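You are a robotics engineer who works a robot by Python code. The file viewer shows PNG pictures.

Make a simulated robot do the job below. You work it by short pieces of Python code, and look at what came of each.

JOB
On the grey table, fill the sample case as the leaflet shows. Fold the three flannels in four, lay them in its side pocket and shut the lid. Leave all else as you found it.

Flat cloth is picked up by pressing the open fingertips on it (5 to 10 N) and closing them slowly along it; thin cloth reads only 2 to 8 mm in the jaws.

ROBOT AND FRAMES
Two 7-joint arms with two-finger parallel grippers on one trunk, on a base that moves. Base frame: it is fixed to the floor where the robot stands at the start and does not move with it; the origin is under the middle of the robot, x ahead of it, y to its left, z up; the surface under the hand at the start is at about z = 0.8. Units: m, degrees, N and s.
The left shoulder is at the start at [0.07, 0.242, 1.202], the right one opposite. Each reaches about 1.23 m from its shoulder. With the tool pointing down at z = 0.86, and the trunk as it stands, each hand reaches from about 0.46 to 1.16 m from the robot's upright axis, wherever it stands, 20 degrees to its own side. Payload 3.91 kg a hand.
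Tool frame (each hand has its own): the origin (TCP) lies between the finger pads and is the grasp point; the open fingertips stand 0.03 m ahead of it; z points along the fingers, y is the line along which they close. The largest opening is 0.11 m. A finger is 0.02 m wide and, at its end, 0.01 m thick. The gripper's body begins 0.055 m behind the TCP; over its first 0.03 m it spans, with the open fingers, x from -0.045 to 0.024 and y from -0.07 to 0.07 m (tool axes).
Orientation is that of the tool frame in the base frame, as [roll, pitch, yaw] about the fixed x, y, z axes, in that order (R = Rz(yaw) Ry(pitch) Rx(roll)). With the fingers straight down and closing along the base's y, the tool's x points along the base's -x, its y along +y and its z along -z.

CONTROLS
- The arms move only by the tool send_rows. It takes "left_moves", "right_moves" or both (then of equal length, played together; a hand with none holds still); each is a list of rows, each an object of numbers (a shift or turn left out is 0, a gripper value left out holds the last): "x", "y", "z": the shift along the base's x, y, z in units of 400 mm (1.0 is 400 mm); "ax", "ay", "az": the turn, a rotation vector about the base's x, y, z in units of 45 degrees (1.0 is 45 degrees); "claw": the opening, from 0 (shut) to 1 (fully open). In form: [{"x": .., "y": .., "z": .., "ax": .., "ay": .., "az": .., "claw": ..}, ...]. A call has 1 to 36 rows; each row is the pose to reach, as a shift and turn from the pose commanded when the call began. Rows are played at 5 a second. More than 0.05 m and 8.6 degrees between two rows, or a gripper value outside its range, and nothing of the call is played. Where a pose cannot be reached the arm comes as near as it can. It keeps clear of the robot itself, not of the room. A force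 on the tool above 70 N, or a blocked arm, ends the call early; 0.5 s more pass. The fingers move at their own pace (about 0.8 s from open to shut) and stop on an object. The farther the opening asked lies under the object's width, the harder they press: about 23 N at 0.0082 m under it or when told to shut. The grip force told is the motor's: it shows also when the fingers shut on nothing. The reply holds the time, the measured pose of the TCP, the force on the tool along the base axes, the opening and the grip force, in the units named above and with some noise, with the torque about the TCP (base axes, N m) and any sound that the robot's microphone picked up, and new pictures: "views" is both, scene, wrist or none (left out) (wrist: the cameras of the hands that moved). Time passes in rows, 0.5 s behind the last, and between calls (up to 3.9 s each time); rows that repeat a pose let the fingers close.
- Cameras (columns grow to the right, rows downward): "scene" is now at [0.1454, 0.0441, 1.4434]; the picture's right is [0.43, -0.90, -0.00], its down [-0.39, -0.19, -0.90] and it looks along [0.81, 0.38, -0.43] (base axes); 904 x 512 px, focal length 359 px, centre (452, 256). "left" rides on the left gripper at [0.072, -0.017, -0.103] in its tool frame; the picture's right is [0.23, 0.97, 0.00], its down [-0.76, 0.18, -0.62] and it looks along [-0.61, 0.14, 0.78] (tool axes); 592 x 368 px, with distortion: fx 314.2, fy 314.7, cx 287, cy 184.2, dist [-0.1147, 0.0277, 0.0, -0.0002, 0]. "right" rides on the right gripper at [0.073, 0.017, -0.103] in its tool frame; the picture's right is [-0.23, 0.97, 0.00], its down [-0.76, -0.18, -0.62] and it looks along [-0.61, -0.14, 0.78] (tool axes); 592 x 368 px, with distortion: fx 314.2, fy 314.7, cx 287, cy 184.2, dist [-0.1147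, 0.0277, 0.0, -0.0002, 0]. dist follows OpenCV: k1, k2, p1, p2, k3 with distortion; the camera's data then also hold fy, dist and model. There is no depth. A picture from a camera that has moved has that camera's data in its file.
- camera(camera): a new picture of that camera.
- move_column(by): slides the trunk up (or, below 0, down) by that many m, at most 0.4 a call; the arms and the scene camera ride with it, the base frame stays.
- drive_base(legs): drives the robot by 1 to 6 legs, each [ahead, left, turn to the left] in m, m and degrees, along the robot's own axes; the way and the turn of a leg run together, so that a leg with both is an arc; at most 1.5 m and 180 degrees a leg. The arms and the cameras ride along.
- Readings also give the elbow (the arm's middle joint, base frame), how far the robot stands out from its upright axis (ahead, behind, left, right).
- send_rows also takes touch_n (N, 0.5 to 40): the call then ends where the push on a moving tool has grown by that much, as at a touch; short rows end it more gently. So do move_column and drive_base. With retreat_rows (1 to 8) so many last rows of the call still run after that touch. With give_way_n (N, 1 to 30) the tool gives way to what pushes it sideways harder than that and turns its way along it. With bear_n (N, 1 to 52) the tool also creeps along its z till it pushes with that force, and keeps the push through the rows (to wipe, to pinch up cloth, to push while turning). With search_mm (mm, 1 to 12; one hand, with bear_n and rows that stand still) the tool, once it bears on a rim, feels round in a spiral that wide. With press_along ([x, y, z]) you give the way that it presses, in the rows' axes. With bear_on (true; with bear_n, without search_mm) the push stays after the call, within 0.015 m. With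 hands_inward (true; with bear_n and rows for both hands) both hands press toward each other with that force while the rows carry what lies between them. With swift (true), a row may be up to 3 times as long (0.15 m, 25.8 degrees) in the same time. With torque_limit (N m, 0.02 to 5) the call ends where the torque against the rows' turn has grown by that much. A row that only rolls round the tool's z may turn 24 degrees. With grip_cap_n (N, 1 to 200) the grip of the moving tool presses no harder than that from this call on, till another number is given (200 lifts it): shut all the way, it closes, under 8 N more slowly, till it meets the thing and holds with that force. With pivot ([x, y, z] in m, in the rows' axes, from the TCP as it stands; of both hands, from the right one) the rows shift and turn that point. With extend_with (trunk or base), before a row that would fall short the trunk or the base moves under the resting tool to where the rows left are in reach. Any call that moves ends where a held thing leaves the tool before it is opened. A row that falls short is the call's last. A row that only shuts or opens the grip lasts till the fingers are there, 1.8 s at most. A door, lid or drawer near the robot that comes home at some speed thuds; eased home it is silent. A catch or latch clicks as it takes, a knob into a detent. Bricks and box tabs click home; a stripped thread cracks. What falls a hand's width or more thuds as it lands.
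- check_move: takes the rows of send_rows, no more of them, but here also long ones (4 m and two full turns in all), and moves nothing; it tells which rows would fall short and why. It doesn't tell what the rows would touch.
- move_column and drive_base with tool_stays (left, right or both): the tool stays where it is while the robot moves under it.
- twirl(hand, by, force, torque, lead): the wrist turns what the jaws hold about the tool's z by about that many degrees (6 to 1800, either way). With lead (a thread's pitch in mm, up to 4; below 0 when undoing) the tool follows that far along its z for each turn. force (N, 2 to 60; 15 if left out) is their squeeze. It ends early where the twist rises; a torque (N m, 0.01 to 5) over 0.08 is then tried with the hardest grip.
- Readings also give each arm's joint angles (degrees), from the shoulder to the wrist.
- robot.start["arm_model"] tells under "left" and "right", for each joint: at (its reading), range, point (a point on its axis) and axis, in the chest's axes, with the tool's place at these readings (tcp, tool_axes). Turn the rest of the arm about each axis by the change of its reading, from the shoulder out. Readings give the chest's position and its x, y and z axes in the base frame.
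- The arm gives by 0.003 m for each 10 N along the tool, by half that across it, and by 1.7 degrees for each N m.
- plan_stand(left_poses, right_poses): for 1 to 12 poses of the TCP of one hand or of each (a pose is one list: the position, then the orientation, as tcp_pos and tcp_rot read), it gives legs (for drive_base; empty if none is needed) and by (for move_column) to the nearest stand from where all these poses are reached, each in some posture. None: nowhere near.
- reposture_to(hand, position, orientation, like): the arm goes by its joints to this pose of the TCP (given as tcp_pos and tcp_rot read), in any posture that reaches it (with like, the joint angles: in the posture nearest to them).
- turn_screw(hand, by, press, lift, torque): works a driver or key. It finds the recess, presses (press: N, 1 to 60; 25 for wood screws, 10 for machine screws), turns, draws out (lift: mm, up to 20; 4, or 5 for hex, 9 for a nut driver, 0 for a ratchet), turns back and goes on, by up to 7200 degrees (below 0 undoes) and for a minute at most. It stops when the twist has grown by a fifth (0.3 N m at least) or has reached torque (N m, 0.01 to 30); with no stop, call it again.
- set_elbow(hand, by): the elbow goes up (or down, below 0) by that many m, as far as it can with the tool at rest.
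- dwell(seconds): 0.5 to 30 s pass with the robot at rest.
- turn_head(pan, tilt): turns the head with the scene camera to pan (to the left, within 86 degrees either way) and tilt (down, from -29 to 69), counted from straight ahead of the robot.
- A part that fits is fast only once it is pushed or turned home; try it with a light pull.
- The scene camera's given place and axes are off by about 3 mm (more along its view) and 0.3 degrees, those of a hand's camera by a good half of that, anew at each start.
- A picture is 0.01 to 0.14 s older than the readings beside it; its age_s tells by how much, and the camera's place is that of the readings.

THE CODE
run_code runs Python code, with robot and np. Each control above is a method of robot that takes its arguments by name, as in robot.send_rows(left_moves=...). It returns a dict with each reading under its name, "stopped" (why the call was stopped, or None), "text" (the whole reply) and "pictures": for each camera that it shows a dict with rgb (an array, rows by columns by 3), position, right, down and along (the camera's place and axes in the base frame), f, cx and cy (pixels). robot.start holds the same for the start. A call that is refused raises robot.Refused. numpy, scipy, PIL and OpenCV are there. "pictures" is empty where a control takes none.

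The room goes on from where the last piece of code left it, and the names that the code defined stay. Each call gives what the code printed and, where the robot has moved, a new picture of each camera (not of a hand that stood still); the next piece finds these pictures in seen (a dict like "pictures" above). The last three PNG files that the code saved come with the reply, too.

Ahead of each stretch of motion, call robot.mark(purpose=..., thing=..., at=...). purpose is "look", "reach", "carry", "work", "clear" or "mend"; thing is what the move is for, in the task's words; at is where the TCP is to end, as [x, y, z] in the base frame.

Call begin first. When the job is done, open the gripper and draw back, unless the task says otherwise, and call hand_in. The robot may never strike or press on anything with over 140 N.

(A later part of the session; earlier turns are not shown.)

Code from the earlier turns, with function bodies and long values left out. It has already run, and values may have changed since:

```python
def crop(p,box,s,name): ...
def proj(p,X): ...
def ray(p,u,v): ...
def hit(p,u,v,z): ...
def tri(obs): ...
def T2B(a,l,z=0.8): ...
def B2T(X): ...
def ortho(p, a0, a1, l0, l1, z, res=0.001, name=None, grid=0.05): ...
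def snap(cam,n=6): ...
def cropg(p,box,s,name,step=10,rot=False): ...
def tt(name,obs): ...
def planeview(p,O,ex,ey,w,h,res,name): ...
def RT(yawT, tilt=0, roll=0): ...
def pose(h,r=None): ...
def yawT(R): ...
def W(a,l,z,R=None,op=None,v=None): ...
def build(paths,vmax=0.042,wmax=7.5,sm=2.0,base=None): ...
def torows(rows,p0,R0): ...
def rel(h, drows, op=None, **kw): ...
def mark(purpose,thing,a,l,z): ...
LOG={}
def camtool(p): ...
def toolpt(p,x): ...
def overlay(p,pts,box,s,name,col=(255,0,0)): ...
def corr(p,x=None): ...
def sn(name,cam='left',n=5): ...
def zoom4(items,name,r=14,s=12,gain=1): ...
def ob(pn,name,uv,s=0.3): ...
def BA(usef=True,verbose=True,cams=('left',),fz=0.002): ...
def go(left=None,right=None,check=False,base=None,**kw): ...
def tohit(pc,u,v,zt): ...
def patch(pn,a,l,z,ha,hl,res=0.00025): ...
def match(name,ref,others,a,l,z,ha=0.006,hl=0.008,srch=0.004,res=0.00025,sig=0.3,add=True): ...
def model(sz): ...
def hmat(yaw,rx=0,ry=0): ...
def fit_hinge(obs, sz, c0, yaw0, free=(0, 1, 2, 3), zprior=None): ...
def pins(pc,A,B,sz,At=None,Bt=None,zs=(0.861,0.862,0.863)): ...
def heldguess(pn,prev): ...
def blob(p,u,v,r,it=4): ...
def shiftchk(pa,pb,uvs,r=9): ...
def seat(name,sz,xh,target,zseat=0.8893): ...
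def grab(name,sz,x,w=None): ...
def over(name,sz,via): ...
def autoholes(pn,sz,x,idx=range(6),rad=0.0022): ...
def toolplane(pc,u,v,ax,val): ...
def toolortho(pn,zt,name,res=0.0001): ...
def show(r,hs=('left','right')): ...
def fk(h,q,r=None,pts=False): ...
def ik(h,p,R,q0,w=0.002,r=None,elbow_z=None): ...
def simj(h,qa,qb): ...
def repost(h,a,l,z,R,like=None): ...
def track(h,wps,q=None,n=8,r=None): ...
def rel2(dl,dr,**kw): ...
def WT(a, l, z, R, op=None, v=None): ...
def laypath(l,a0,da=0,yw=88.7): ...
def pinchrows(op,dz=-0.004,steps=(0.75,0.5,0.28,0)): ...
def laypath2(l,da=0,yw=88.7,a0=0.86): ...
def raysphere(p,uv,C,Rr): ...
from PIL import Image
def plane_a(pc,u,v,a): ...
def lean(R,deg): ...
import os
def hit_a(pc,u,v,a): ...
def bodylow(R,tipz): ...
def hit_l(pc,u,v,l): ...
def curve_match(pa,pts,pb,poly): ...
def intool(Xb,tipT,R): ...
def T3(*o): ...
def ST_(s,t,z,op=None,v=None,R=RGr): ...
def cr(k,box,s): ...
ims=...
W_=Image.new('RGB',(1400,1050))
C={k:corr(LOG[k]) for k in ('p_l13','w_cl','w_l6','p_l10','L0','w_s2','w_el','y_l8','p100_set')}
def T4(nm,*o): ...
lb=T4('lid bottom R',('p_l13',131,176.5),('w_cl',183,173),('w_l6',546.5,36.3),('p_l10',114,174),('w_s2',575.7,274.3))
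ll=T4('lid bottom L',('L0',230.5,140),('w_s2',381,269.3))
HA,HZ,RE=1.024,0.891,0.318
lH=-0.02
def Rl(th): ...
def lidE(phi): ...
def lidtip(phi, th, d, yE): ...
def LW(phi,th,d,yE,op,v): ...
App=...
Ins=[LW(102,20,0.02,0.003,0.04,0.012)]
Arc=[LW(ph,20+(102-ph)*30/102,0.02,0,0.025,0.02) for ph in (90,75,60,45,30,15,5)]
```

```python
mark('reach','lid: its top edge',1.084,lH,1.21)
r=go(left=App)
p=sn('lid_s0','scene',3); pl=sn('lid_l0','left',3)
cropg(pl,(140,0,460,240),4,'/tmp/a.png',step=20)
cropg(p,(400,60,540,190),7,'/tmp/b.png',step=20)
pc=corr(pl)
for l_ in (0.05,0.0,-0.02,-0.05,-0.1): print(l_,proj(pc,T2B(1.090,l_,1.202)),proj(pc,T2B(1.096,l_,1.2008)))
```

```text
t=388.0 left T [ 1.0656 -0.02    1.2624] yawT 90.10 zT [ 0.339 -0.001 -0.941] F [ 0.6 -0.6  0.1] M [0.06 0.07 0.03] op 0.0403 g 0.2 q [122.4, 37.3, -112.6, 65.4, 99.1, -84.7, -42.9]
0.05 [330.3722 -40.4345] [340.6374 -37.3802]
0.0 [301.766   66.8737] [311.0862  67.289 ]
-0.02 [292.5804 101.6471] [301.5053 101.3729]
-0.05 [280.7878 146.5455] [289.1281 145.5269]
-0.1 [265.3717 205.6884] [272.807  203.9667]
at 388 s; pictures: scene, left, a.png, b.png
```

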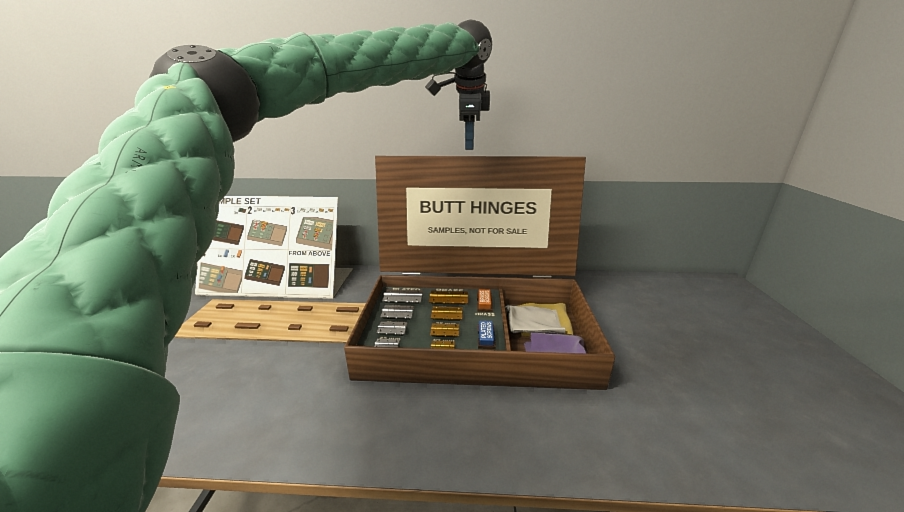

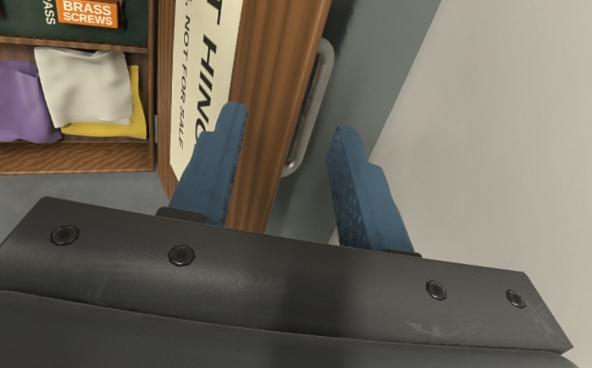

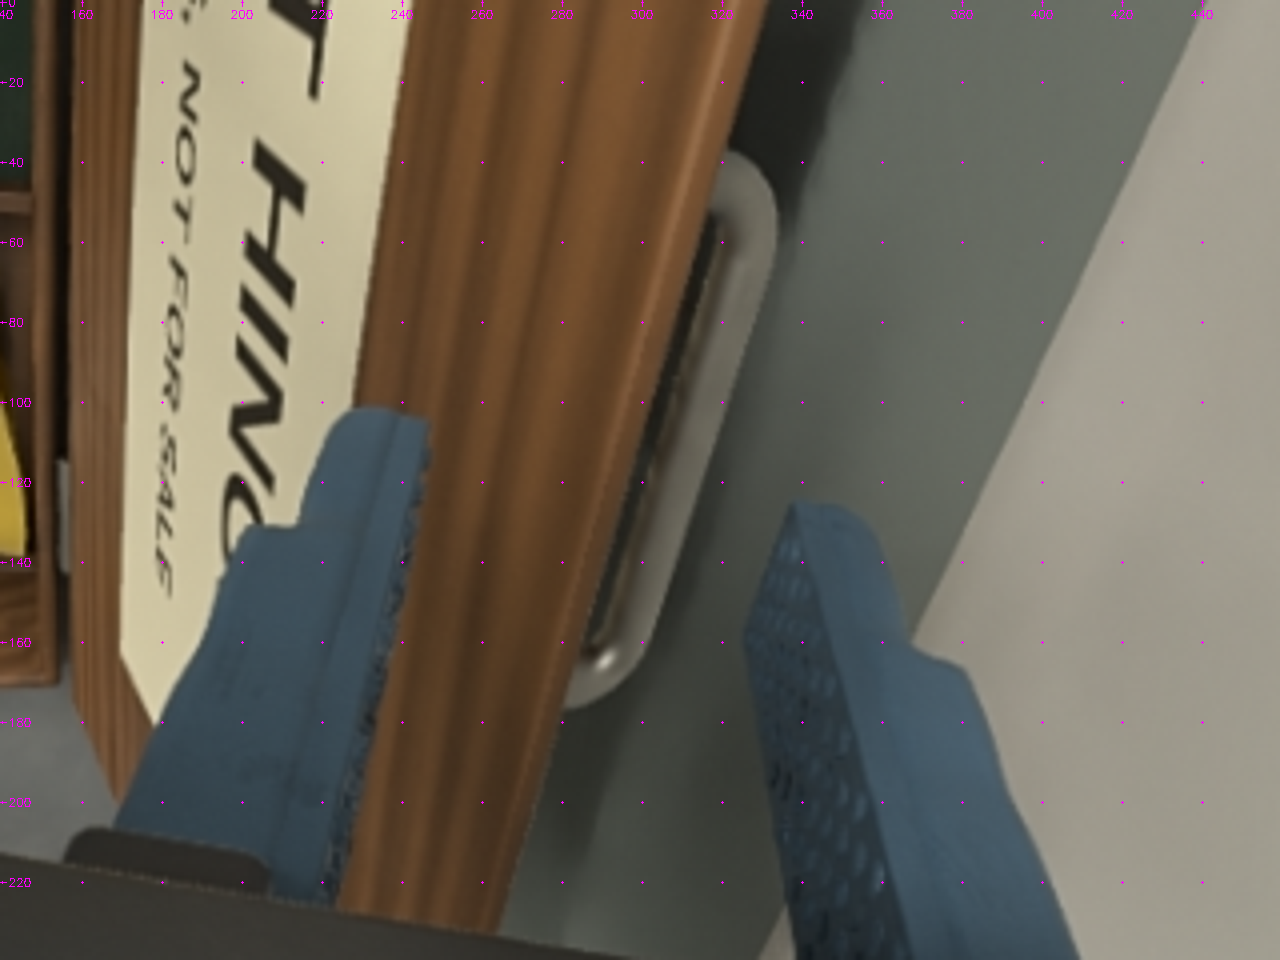

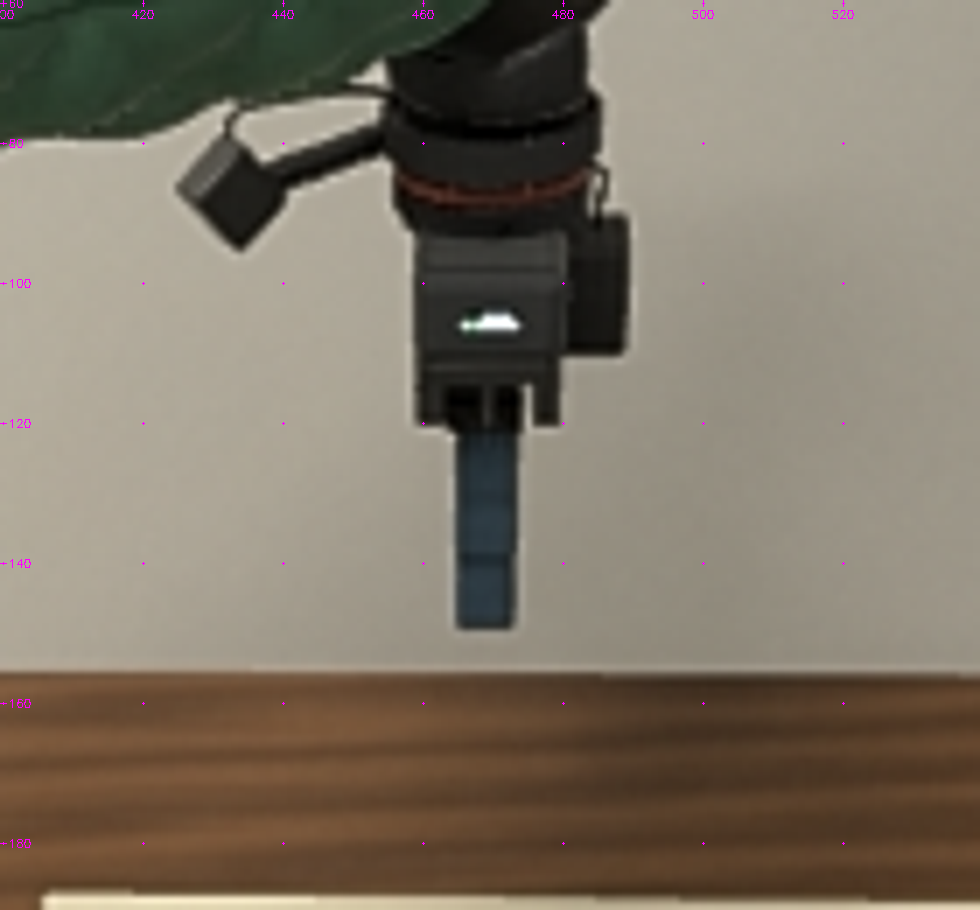

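```python
pc=corr(LOG['lid_l0'])
g=np.clip((LOG['lid_l0']['rgb'].astype(float)-20)*2.0,0,255).astype(np.uint8)
cropg(g,(265,25,350,190),7,'/tmp/a.png',step=10)
o=B2T(np.array(pc['position'])); print(o)
def rayT(pc,u,v): return B2T(np.array(pc['position'])+ray(pc,u,v))-B2T(np.array(pc['position']))
d1=rayT(pc,324,36.5); d2=rayT(pc,285,176.5)   # outer ends of the bow
n1=np.hypot(d1[0],d1[2]); n2=np.hypot(d2[0],d2[2]); s1=d1[1]/n1; s2=d2[1]/n2
dist=(-0.043-o[1])/((s1+s2)/2); print('dist',dist,'ends l',o[1]+s1*dist,o[1]+s2*dist)
for nm,uv in (('outer',(319.5,107)),('inner',(306,103)),('lid edge',(301.5,100))):
    d=rayT(pc,*uv); n=np.hypot(d[0],d[2]); print(nm,o+d/n*dist)
```

```text
[1.0165 0.0494 1.3498]
dist 0.2005324144458888 ends l 0.010736619410291609 -0.0967366194102916
outer [ 1.1219 -0.0331  1.1792]
inner [ 1.1137 -0.0332  1.1744]
lid edge [ 1.1107 -0.0321  1.1728]
at 388 s; pictures: a.png
```

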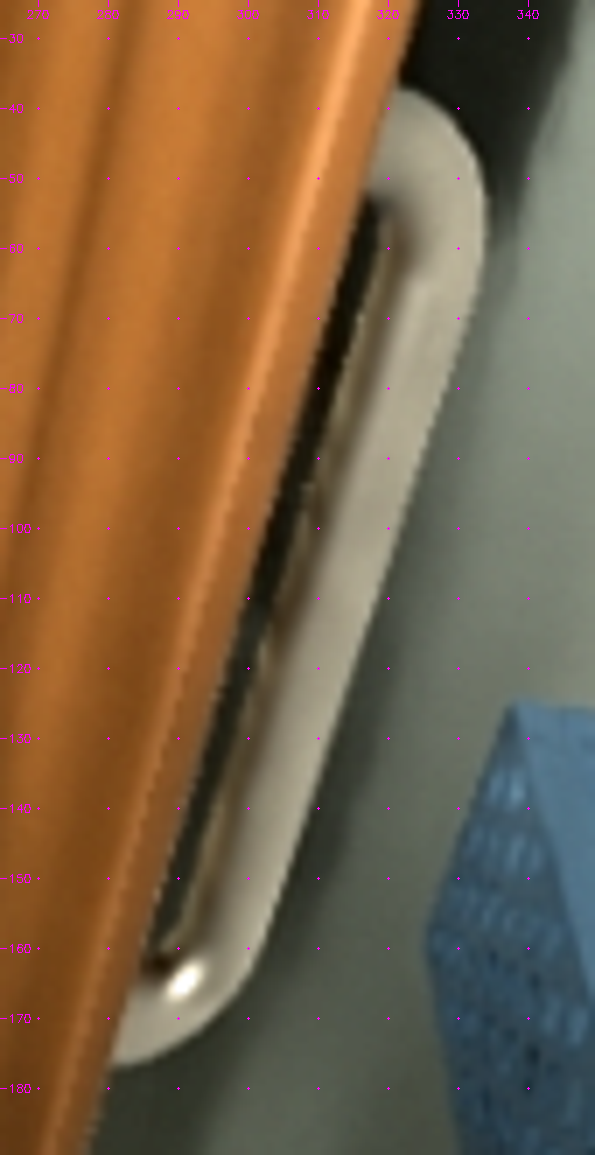

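```python
lH=-0.043
mark('reach','lid: its handle',1.118,lH,1.19)
Ap2=[WT(1.105,-0.036,1.232,Rl(6),0.032,0.02),WT(1.12,lH,1.218,Rl(-2),0.026,0.012)]
nx=[WT(1.118,lH,1.16,Rl(-2),0.02,0.012)]
track('left',Ap2+nx); r=go(left=Ap2+nx,check=True)
if 'every row is in reach' in r['text']:
    r=go(left=Ap2)
    pl=sn('lid_l1','left',3)
    g=np.clip((pl['rgb'].astype(float)-10)*1.6,0,255).astype(np.uint8)
    cropg(g,(200,0,400,240),4.5,'/tmp/a.png',step=10)
```

```text
left [ 1.1019 -0.036   1.2618] yaw 90 [ 115.   26. -110.   39.  108.  -97.  -57.] err 0.0 elbowT [0.6589 0.2045 1.3334]
left [ 1.121 -0.043  1.248] yaw 90 [ 109.   12. -111.    8.  110. -107.  -72.] err 2.0 elbowT [0.6599 0.0704 1.2902]
left [ 1.119 -0.043  1.19 ] yaw 90 [ 109.   21. -110.   27.  111. -101.  -62.] err 0.0 elbowT [0.6745 0.1519 1.2847]
11 rows every row is in reach
t=390.4 left T [ 1.1202 -0.0434  1.2488] yawT 89.80 zT [-0.035  0.002 -0.999] F [0.4 0.2 0. ] M [-0.04  0.06  0.01] op 0.0253 g 0.2 q [111.9, 18.5, -109.9, 22.3, 110.4, -105.8, -64.8]
at 390 s; pictures: scene, left, a.png
```

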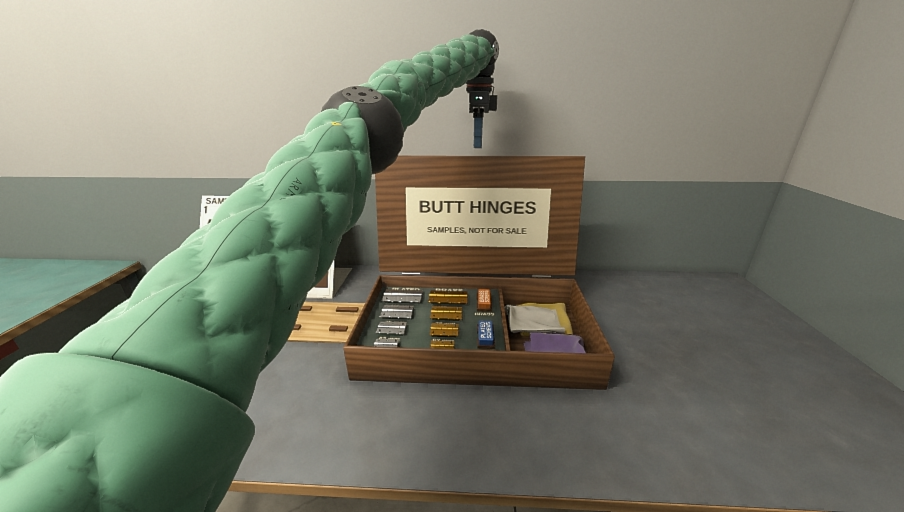

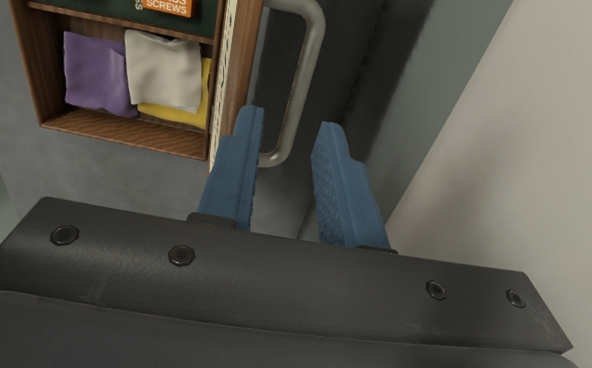

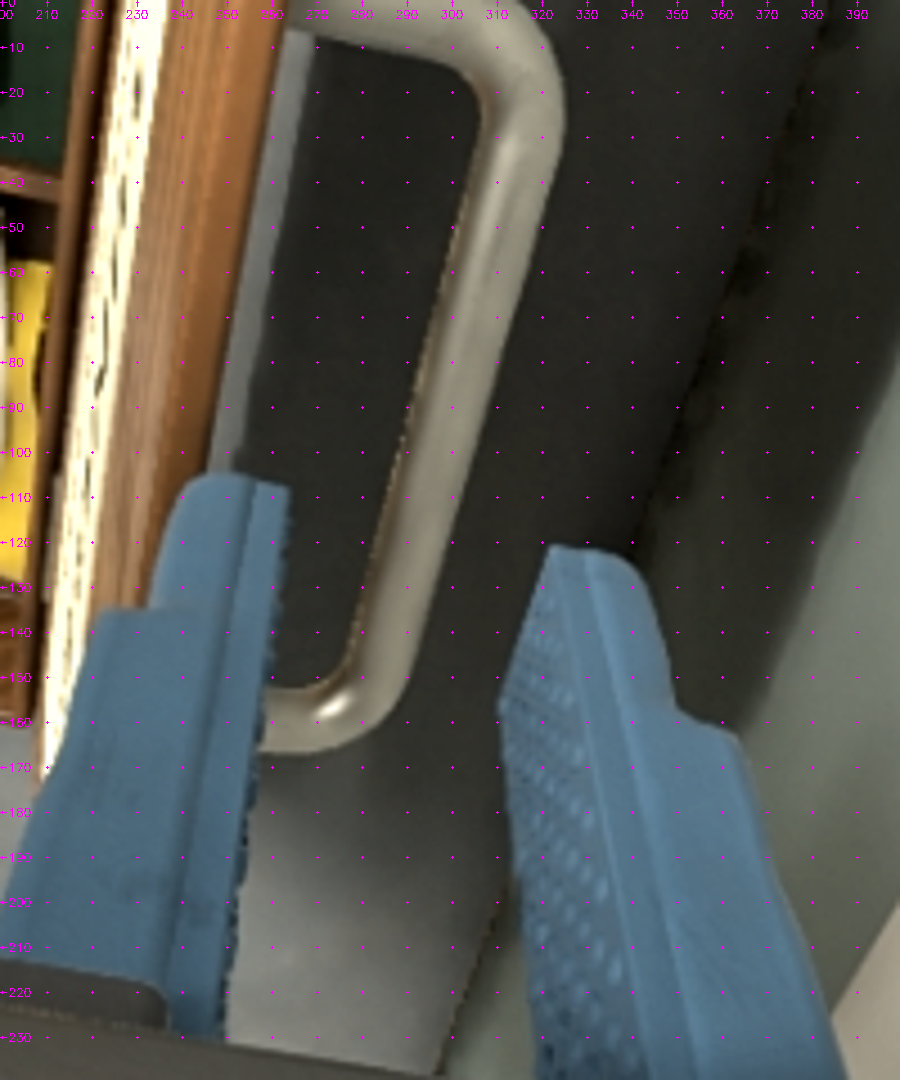

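```python
p0=corr(LOG['lid_l0']); p1=corr(LOG['lid_l1'])
def tri2(obs):
    A=np.zeros((2,2)); b=np.zeros(2)
    for pc,u,v in obs:
        o=B2T(np.array(pc['position']))[[0,2]]; d=rayT(pc,u,v)[[0,2]]; d/=np.linalg.norm(d); M=np.eye(2)-np.outer(d,d); A+=M; b+=M@o
    return np.linalg.solve(A,b)
BAR=tri2([(p0,313.3,103),(p1,296.3,100)]); print('bar',BAR, tri2([(p0,323.3,72),(p1,310,50)]),tri2([(p0,301.7,140),(p1,287.5,132)]))
EO=tri2([(p0,301.5,100),(p1,247.3,95)]); print('outer edge',EO)
EI=tri2([(p0,294.5,100),(p1,237,95)]); print('inner edge',EI)
o=B2T(np.array(p1['position']))
for uv in ((289.3,100),(303.3,100),(270,166.5),(270,152.5),(285,10)):
    print(uv,B2T(hit(p1,*uv,BAR[1])))
v=BAR-[HA,HZ]; print('r',np.linalg.norm(v),'angle',np.degrees(np.arctan2(v[1],-v[0])))
```

```text
bar [1.1235 1.167 ] [1.1237 1.1673] [1.1233 1.1669]
outer edge [1.0963 1.1999]
inner edge [1.0913 1.2011]
(289.3, 100) [ 1.1194 -0.0494  1.167 ]
(303.3, 100) [ 1.1276 -0.0473  1.167 ]
(270, 166.5) [ 1.1175 -0.1007  1.167 ]
(270, 152.5) [ 1.1153 -0.0893  1.167 ]
(285, 10) [ 1.1056 -0.0007  1.167 ]
r 0.29334618746703583 angle 109.8299976054305
at 390 s; pictures: none, as the robot has not moved
```

```python
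RB,OFF=0.2933,7.7; lH=-0.045
def HW(phi,th,op=None,v=None,d=0.018,dy=0.0):
    b=np.array([HA-RB*np.cos(np.radians(phi+OFF)),HZ+RB*np.sin(np.radians(phi+OFF))])
    z=np.array([np.sin(np.radians(th)),-np.cos(np.radians(th))]); y=np.array([np.cos(np.radians(th)),np.sin(np.radians(th))])
    q=b+d*z+dy*y; return WT(q[0],lH,q[1],Rl(th),op,v)
def thf(phi): return 90-phi+10-35*(102.1-phi)/102.1
Ins=[HW(102.1,-2,0.019,0.015,d=-0.012),HW(102.1,-2,0.019,0.01)]
Arc=[HW(ph,thf(ph),0.013,v) for ph,v in ((97,0.008),(90,0.014),(80,0.02),(70,0.024),(60,0.024),(50,0.024),(40,0.024),(30,0.022),(20,0.018),(12,0.014),(6,0.008))]
track('left',Ins+Arc); r=go(left=Ins+Arc,check=True)
if 'every row is in reach' in r['text']:
    r=go(left=Ins,touch_n=6)
    if not r.get('stopped'): r=rel('left',[(0,0,0,0.013)])
    pl=sn('lid_l2','left',2)
    g=np.clip((pl['rgb'].astype(float)-10)*1.6,0,255).astype(np.uint8)
    cropg(g,(200,0,400,240),4.5,'/tmp/a.png',step=0)
```

```text
left [ 1.1248 -0.045   1.2089] yaw 90 [ 108.   17. -110.   19.  110. -104.  -66.] err 0.0 elbowT [0.6715 0.116  1.2845]
left [ 1.1238 -0.045   1.179 ] yaw 90 [ 108.   21. -110.   27.  111. -101.  -63.] err 0.0 elbowT [0.6769 0.1464 1.278 ]
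left [ 1.0982 -0.045   1.1867] yaw 90 [ 111.   27. -110.   42.  109.  -96.  -55.] err 0.0 elbowT [0.6716 0.2124 1.2998]
left [ 1.0621 -0.045   1.1936] yaw 90 [ 115.   33. -111.   57.  107.  -92.  -47.] err 0.0 elbowT [0.6595 0.2705 1.3176]
left [ 1.0096 -0.045   1.1958] yaw 90 [ 119.   39. -112.   73.  102.  -86.  -37.] err 0.0 elbowT [0.6406 0.3298 1.3323]
left [ 0.9576 -0.045   1.1889] yaw 90 [ 122.   44. -113.   86.   96.  -83.  -28.] err 0.0 elbowT [0.6228 0.3736 1.339 ]
left [ 0.9075 -0.045   1.1732] yaw 90 [ 124.   47. -114.   98.   89.  -80.  -19.] err 0.0 elbowT [0.6083 0.406  1.3399]
left [ 0.8609 -0.045   1.1491] yaw 90 [ 125.   50. -116.  108.   80.  -78.  -10.] err 0.0 elbowT [0.5986 0.4282 1.3364]
left [ 0.8191 -0.045   1.1173] yaw 90 [ 125.   51. -118.  117.   70.  -78.   -1.] err 0.0 elbowT [0.5952 0.4403 1.3292]
left [ 0.7834 -0.045   1.0788] yaw 90 [ 124.   51. -120.  125.   60.  -80.    9.] err 0.0 elbowT [0.5992 0.4419 1.3181]
left [ 0.7549 -0.045   1.0347] yaw 90 [ 121.   51. -123.  130.   48.  -83.   17.] err 0.0 elbowT [0.6107 0.4325 1.3023]
left [ 0.7378 -0.045   0.9964] yaw 90 [ 117.   49. -125.  133.   38.  -86.   24.] err 0.0 elbowT [0.6244 0.4176 1.2852]
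left [ 0.7285 -0.045   0.9663] yaw 90 [ 114.   48. -127.  134.   31.  -89.   28.] err 0.0 elbowT [0.6361 0.4029 1.2693]
38 rows every row is in reach
t=393.8 left T [ 1.1232 -0.0445  1.1787] yawT 89.80 zT [-0.037  0.004 -0.999] F [0.5 0.2 0. ] M [-0.04  0.08  0.01] op 0.0213 g 0.1 q [109.8, 23.2, -110.5, 32.5, 111.0, -100.1, -60.0]
t=394.4 left T [ 1.1231 -0.0446  1.179 ] yawT 89.80 zT [-0.028  0.005 -1.   ] F [ 0.3 -0.   0.2] M [-0.    0.04  0.01] op 0.0132 g 0.0 q [110.0, 23.4, -110.6, 33.1, 110.8, -99.7, -59.7]
at 394 s; pictures: scene, left, a.png
```

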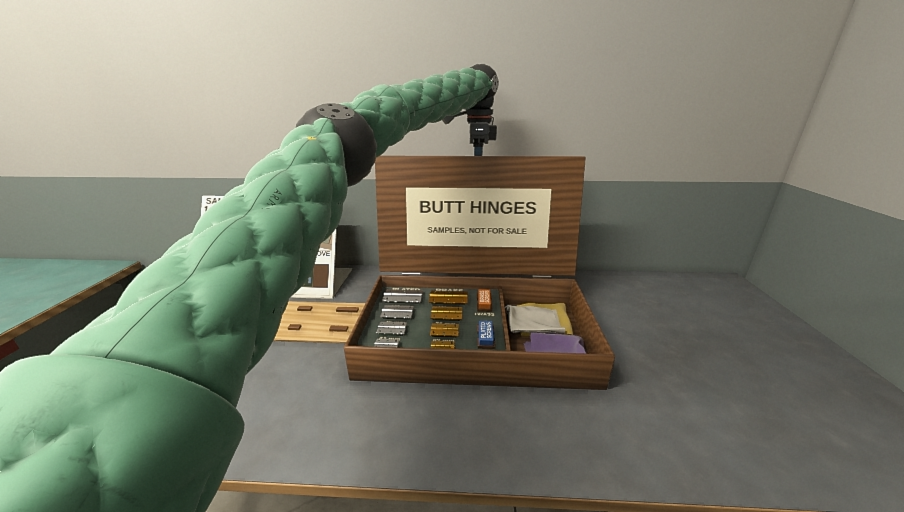

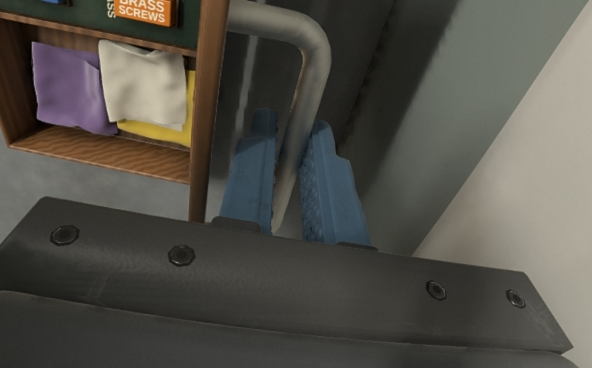

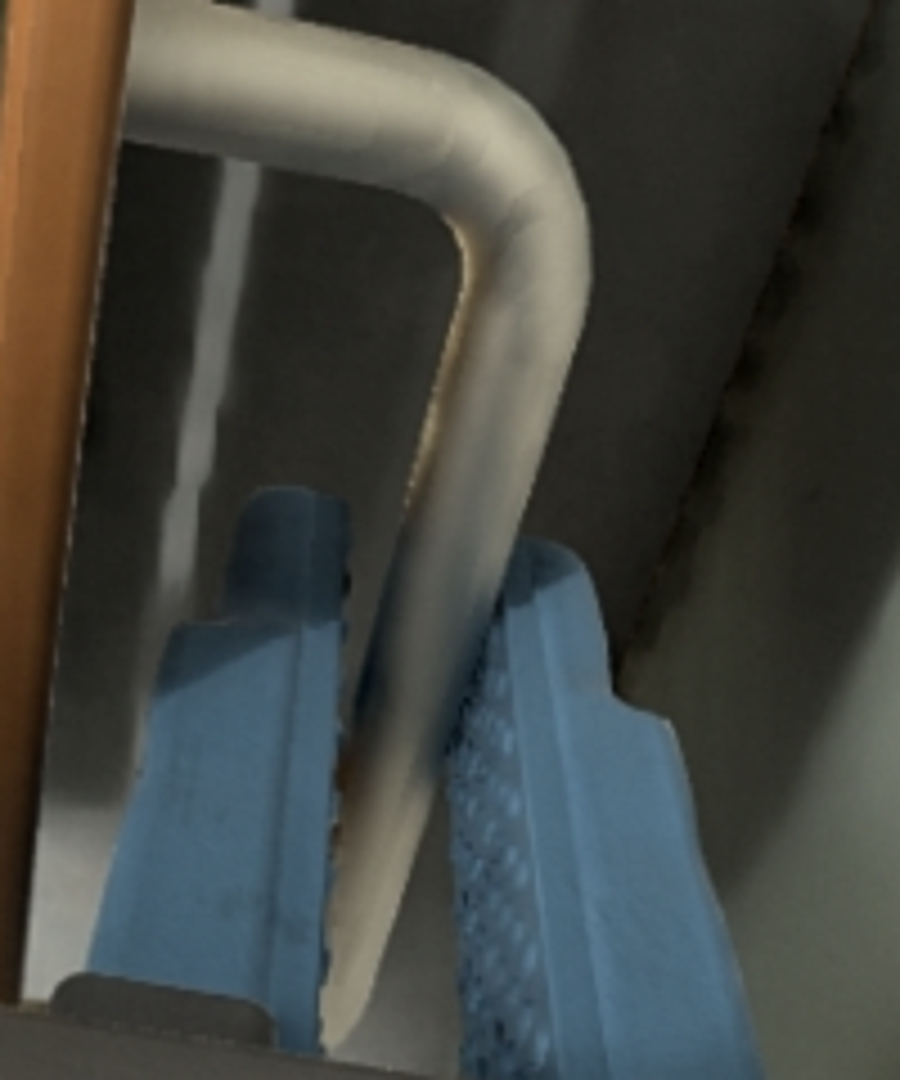

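```python
mark('work','lid: swing it shut by its handle',0.722,lH,0.935)
r=go(left=[HW(97,thf(97),0.013,0.008)],touch_n=15)
F=np.linalg.norm(r['left_force']) if 'left_force' in r else None
print([k for k in r.keys() if 'force' in k or 'sound' in k]); print(r['text'][-400:])
```

```text
t=396.7 left T [ 1.0981 -0.0446  1.1862] yawT 89.70 zT [ 0.023  0.002 -1.   ] F [ 1.1 -0.4  0.1] M [0.04 0.06 0.  ] op 0.0135 g 0.5 q [112.7, 28.8, -110.1, 45.8, 109.2, -96.1, -53.0]
['left_ft_force', 'left_grasp_force', 'right_ft_force', 'right_grasp_force']
 89.9, -78.3]
right_elbow: [0.319, -0.711, 1.241]
left joints allow a turn about the tool's z of: [110.0, -230.0]
trunk travel left (down, up): [-0.574, 0.366]
robot x, y, heading: [0.0007, 0.0027, -0.0]
stands out: [1.09, 0.27, 0.56, 0.8]
chest position: [0.012, -0.0017, 1.1289]
chest axes: [[0.9999, -0.0001, -0.0106], [0.0001, 1.0, 0.0015], [0.0106, -0.0015, 0.9999]]
head pan, tilt: [25.3, 25.2]
at 397 s; pictures: scene, left
```

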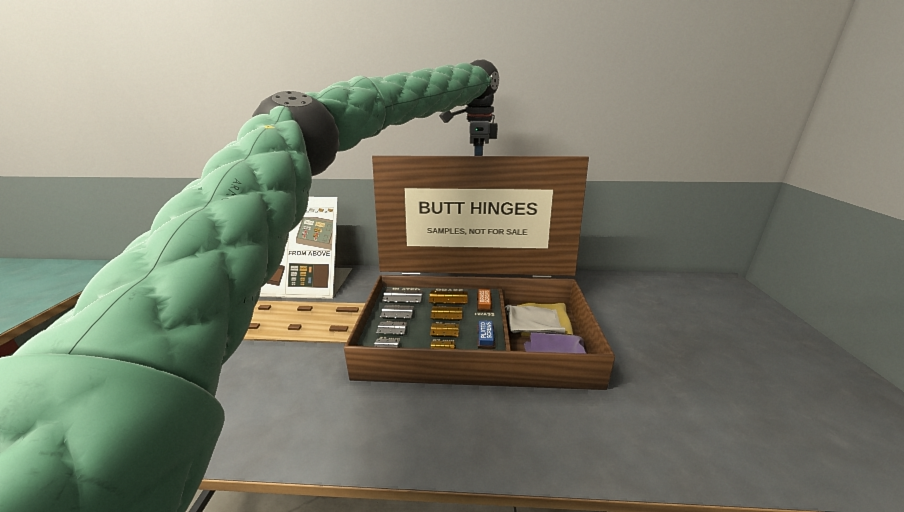

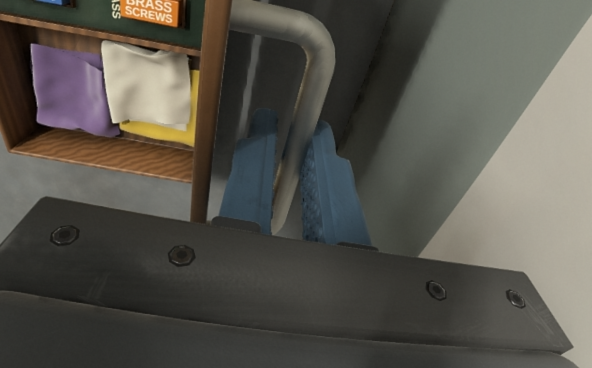

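```python
r=go(left=Arc[1:])
print([l for l in r['text'].split('\n') if 'sound' in l.lower() or 'heard' in l.lower()])
p=sn('lid_s3','scene',2); pl=sn('lid_l3','left',2)
cropg(p,(330,250,630,400),4.5,'/tmp/a.png',step=0)
```

```text
t=402.8 left T [ 0.7275 -0.0441  0.9652] yawT 89.80 zT [ 0.877 -0.004 -0.48 ] F [-0.7 -2.2 -2.8] M [0.09 0.1  0.11] op 0.014 g 2.0 q [113.6, 48.1, -126.1, 135.4, 30.0, -90.9, 28.0]
[]
at 403 s; pictures: scene, left, a.png
```

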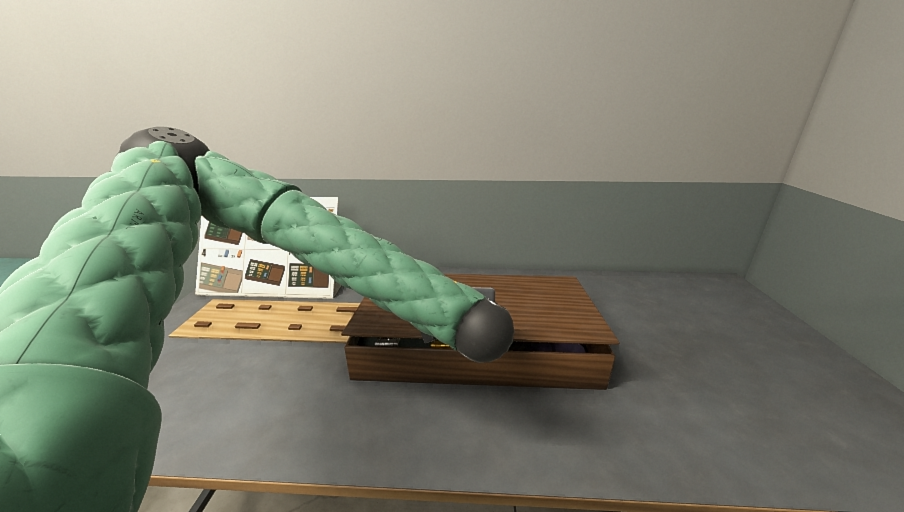

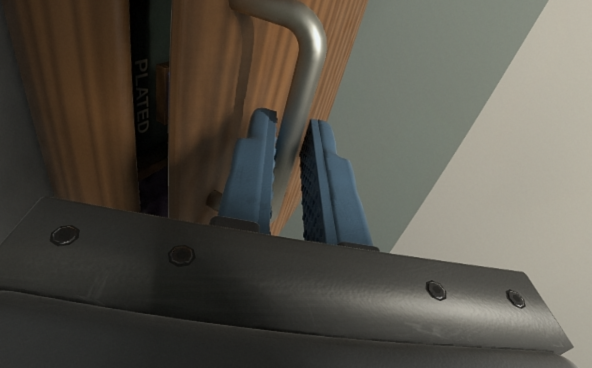

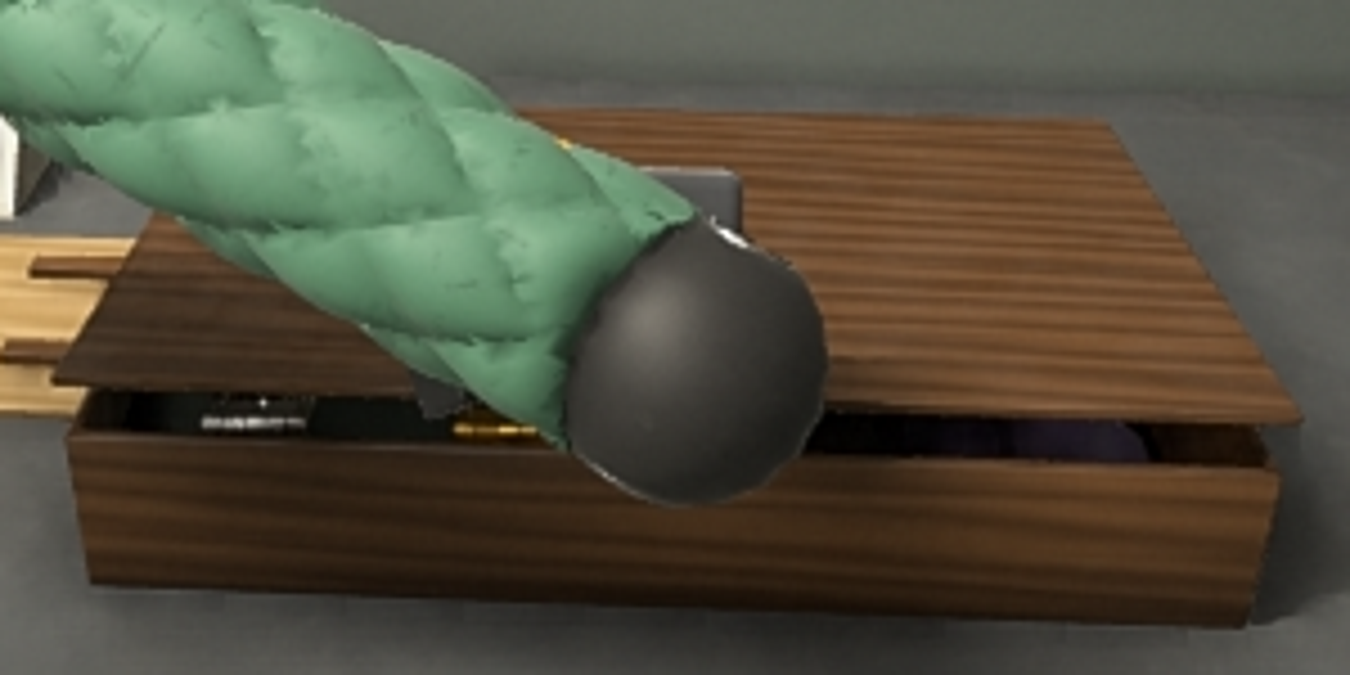

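```python
r=go(left=[HW(1.5,thf(1.5),0.013,0.005),HW(-1.6,thf(0),0.013,0.0025)],touch_n=8)
print(r['text'][:700])
p=sn('lid_s4','scene',3); pl=sn('lid_l4','left',3)
cropg(p,(330,250,630,400),4.5,'/tmp/a.png',step=0)
cropg(pl,(40,0,400,240),3.5,'/tmp/b.png',step=0)
```

```text
STOPPED: stopped in row 12 (left hand): the force on the tool changed by as much as was asked; the 
t=405.8 left T [ 0.7227 -0.0454  0.9343] yawT 89.90 zT [ 0.909 -0.    -0.418] F [ 1.9 -1.4  2.8] M [0.08 0.08 0.11] op 0.0138 g 1.5 q [107.4, 47.5, -125.2, 135.3, 21.9, -95.3, 29.2]
time: 405.8
left_tcp_pos: [0.6851, 0.2346, 0.9343]
left_tcp_rot: [114.7, -0.2, 112.4]
left_ft_force: [2.3, -0.6, 2.8]
left_moment: [0.04, 0.1, 0.11]
left_opening: 0.0138
left_grasp_force: 1.5
left_joint angles: [107.4, 47.5, -125.2, 135.3, 21.9, -95.3, 29.2]
left_elbow: [0.446, 0.621, 1.225]
right_tcp_pos: [0.7653, -0.4627, 1.0504]
right_tcp_rot: [-179.8, 0.2, 112.5]
right_ft_force: [0.6, 0.0, 0.4]
right_moment: [0.0, 0.1, 0.0]
right_opening: 0.0587
right_grasp_force: 0.0
right_joint angles: [116.8, 63.2, -112.3, 99.6, -78.6, 89.8, -78.5]
right_elbow: [0.321, -0.71, 1.241]
left joints allow a turn about the tool's z of: [220.0, -250.0]
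trunk travel left (down, up): [-0.575, 0.365]
robot x, y
at 406 s; pictures: scene, left, a.png, b.png
```

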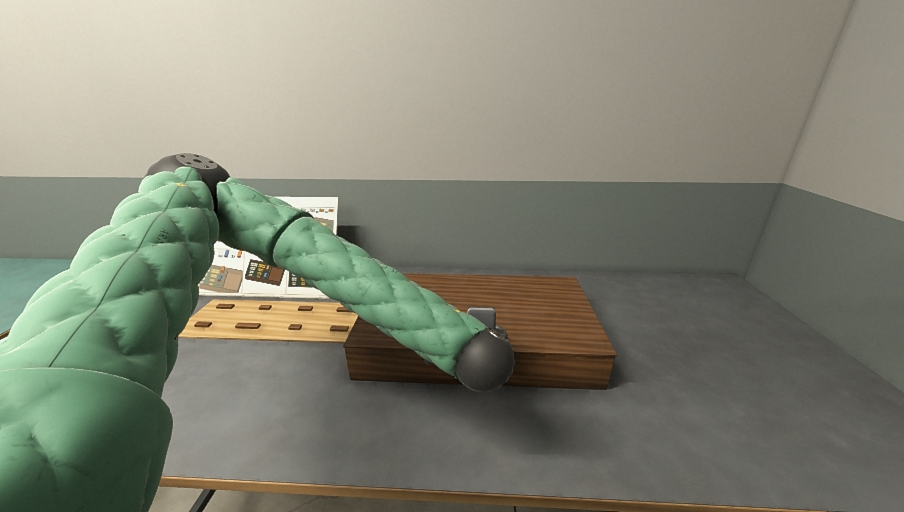

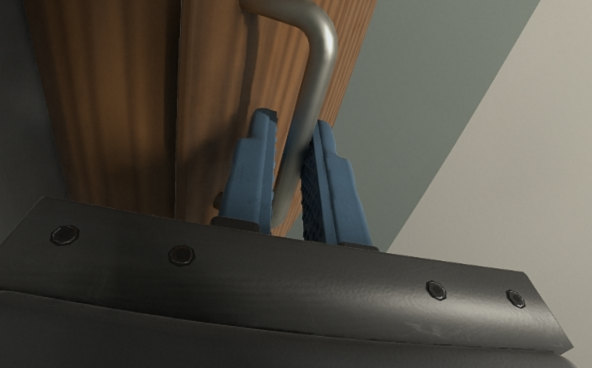

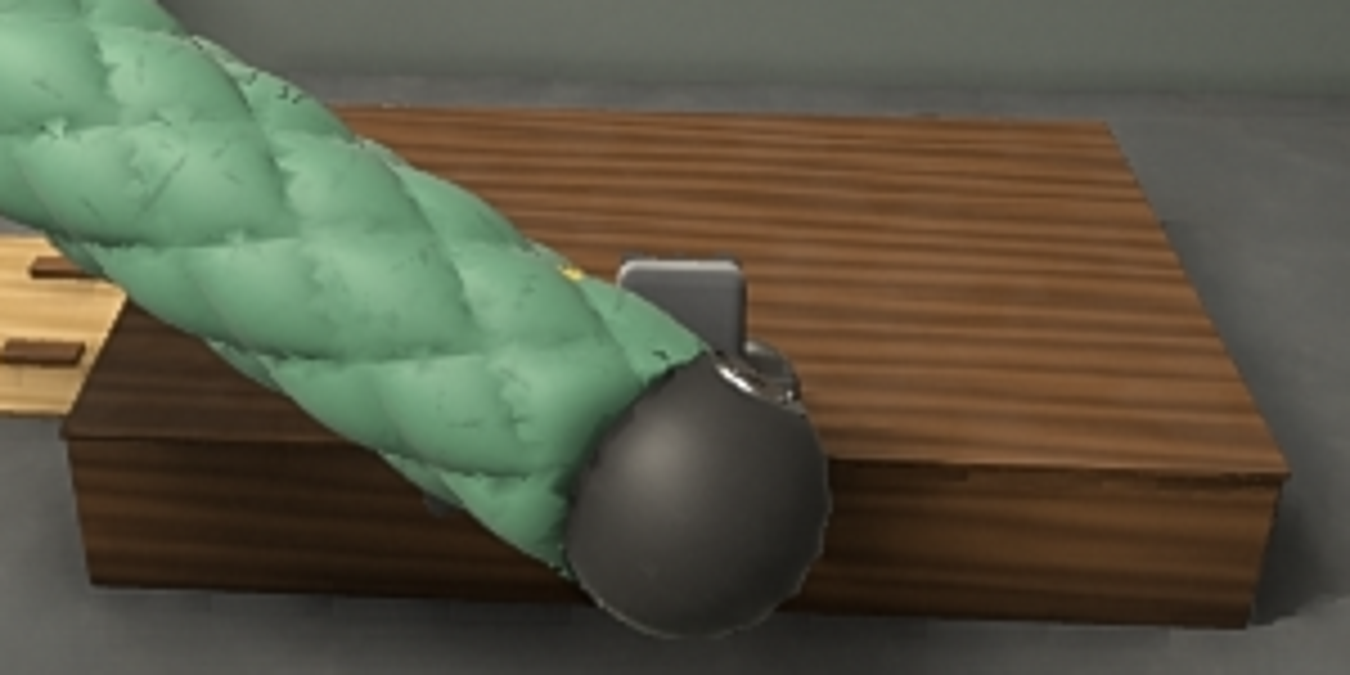

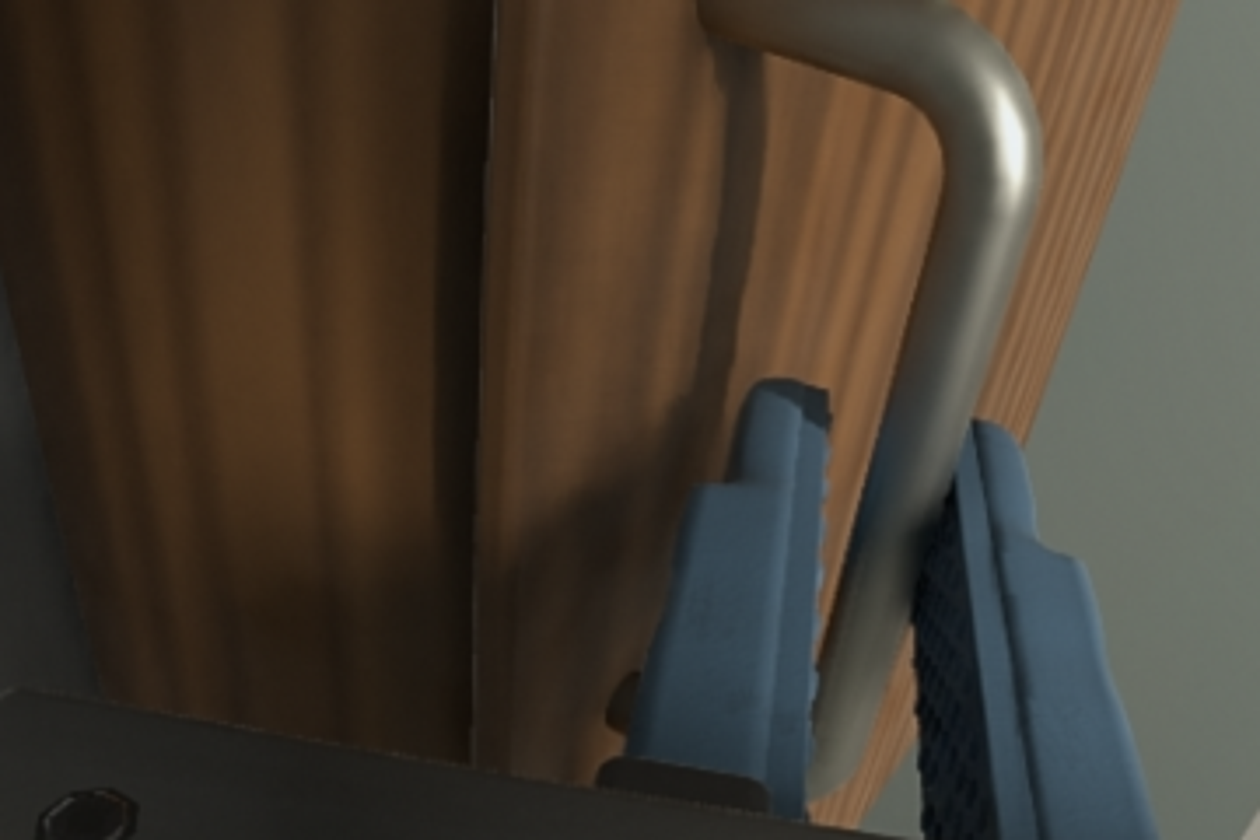

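```python
mark('clear','lid: let go of the handle',0.62,0.36,1.05)
Out1=[HW(0.2,65,0.022,0.005,d=0.016),HW(0.2,63,0.024,0.014,d=-0.03)]
Out2=[WT(0.665,0.04,0.985,Rl(42),0.06,0.03),WT(0.625,0.36,1.02,Rl(10),0.09,0.04)]
track('left',Out1+Out2); r=go(left=Out1+Out2,check=True)
if 'every row is in reach' in r['text']:
    r=go(left=Out1)
    pl=sn('lid_l5','left',3)
    r=go(left=Out2)
    p=sn('fin_s','scene',5); pl6=sn('fin_l','left',3)
    cropg(p,(330,250,630,400),4.5,'/tmp/a.png',step=0)
    g=np.clip((pl['rgb'].astype(float))*1.8,0,255).astype(np.uint8)
    cropg(g,(40,0,400,240),3.5,'/tmp/b.png',step=20)
```

```text
left [ 0.7208 -0.045   0.9372] yaw 90 [ 107.   48. -125.  134.   22.  -94.   29.] err 0.0 elbowT [0.6467 0.3996 1.2257]
left [ 0.68   -0.045   0.9586] yaw 90 [ 109.   47. -123.  139.   27.  -98.   30.] err 0.0 elbowT [0.6454 0.3973 1.2368]
left [0.6449 0.04   1.0073] yaw 90 [ 113.   64. -112.  143.   55.  -90.   13.] err 6.3 elbowT [0.569  0.5293 1.2246]
left [0.6198 0.36   1.0495] yaw 90 [109. 105. -91. 134.  91. -99. -39.] err 0.0 elbowT [0.2687 0.7213 1.0994]
18 rows left hand would fall short: row 9, 10, 11, 12, 13, 14 (row 9: joint 4 at its end (1 is at the shoulder); short by 0.023 m and 3.0 degrees; another posture of the arm reaches the last pose; with extend_with the robot looks for a place from which the rows are in reach)
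at 406 s; pictures: scene
```

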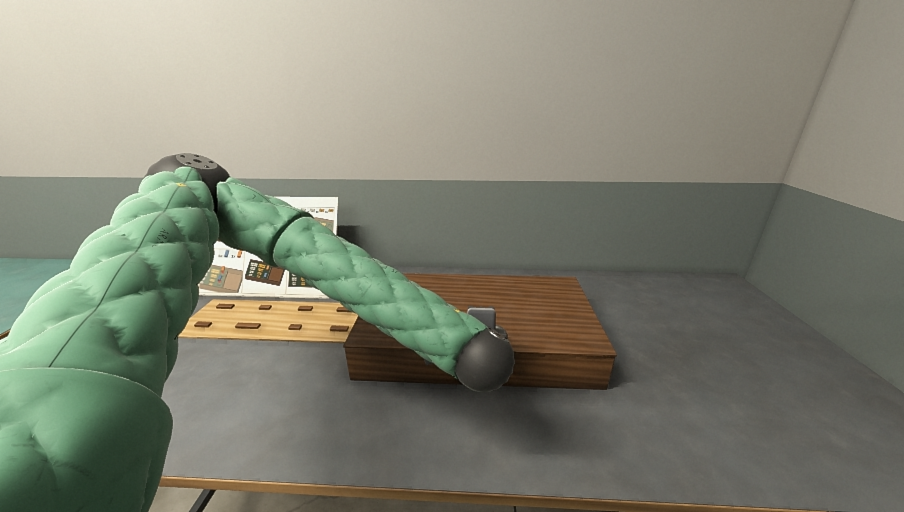

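```python
Out2=[WT(0.695,-0.01,1.0,Rl(32),0.06,0.03),WT(0.68,0.18,1.04,Rl(10),0.08,0.04),WT(0.65,0.42,1.04,Rl(3),0.09,0.04)]
track('left',Out1+Out2); r=go(left=Out1+Out2,check=True)
if 'every row is in reach' in r['text']:
    r=go(left=Out1)
    pl=sn('lid_l5','left',3)
    r=go(left=Out2)
    p=sn('fin_s','scene',5); pl6=sn('fin_l','left',3)
    cropg(p,(330,250,630,400),4.5,'/tmp/a.png',step=0)
    g=np.clip((pl['rgb'].astype(float))*1.8,0,255).astype(np.uint8)
    cropg(g,(40,0,400,240),3.5,'/tmp/b.png',step=20)
```

```text
left [ 0.7208 -0.045   0.9372] yaw 90 [ 107.   48. -125.  134.   22.  -94.   29.] err 0.0 elbowT [0.6467 0.3996 1.2257]
left [ 0.68   -0.045   0.9586] yaw 90 [ 109.   47. -123.  139.   27.  -98.   30.] err 0.0 elbowT [0.6454 0.3973 1.2368]
left [ 0.6791 -0.01    1.0254] yaw 90 [ 117.   57. -113.  134.   69.  -85.   10.] err 0.0 elbowT [0.5915 0.4844 1.2644]
left [0.6748 0.18   1.0695] yaw 90 [ 124.   81. -110.  131.   93.  -94.  -19.] err 0.0 elbowT [0.4553 0.6397 1.1894]
left [0.6484 0.42   1.07  ] yaw 90 [ 127.  105. -104.  125.   93. -111.  -46.] err 0.0 elbowT [0.2851 0.7139 1.0613]
22 rows every row is in reach
t=408.1 left T [ 0.6802 -0.0452  0.9578] yawT 90.20 zT [ 0.889  0.002 -0.459] F [ 0.7 -0.9  0.4] M [0.05 0.07 0.08] op 0.0238 g 0.0 q [108.6, 47.2, -122.5, 139.9, 27.6, -99.0, 30.1]
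t=412.8 left T [0.6486 0.4202 1.0696] yawT 90.10 zT [ 0.049  0.002 -0.999] F [ 0.7 -0.1  0.6] M [-0.   0.1  0. ] op 0.0897 g 0.0 q [122.5, 105.1, -99.6, 125.7, 94.1, -110.3, -45.6]
at 413 s; pictures: scene, left, a.png, b.png
```

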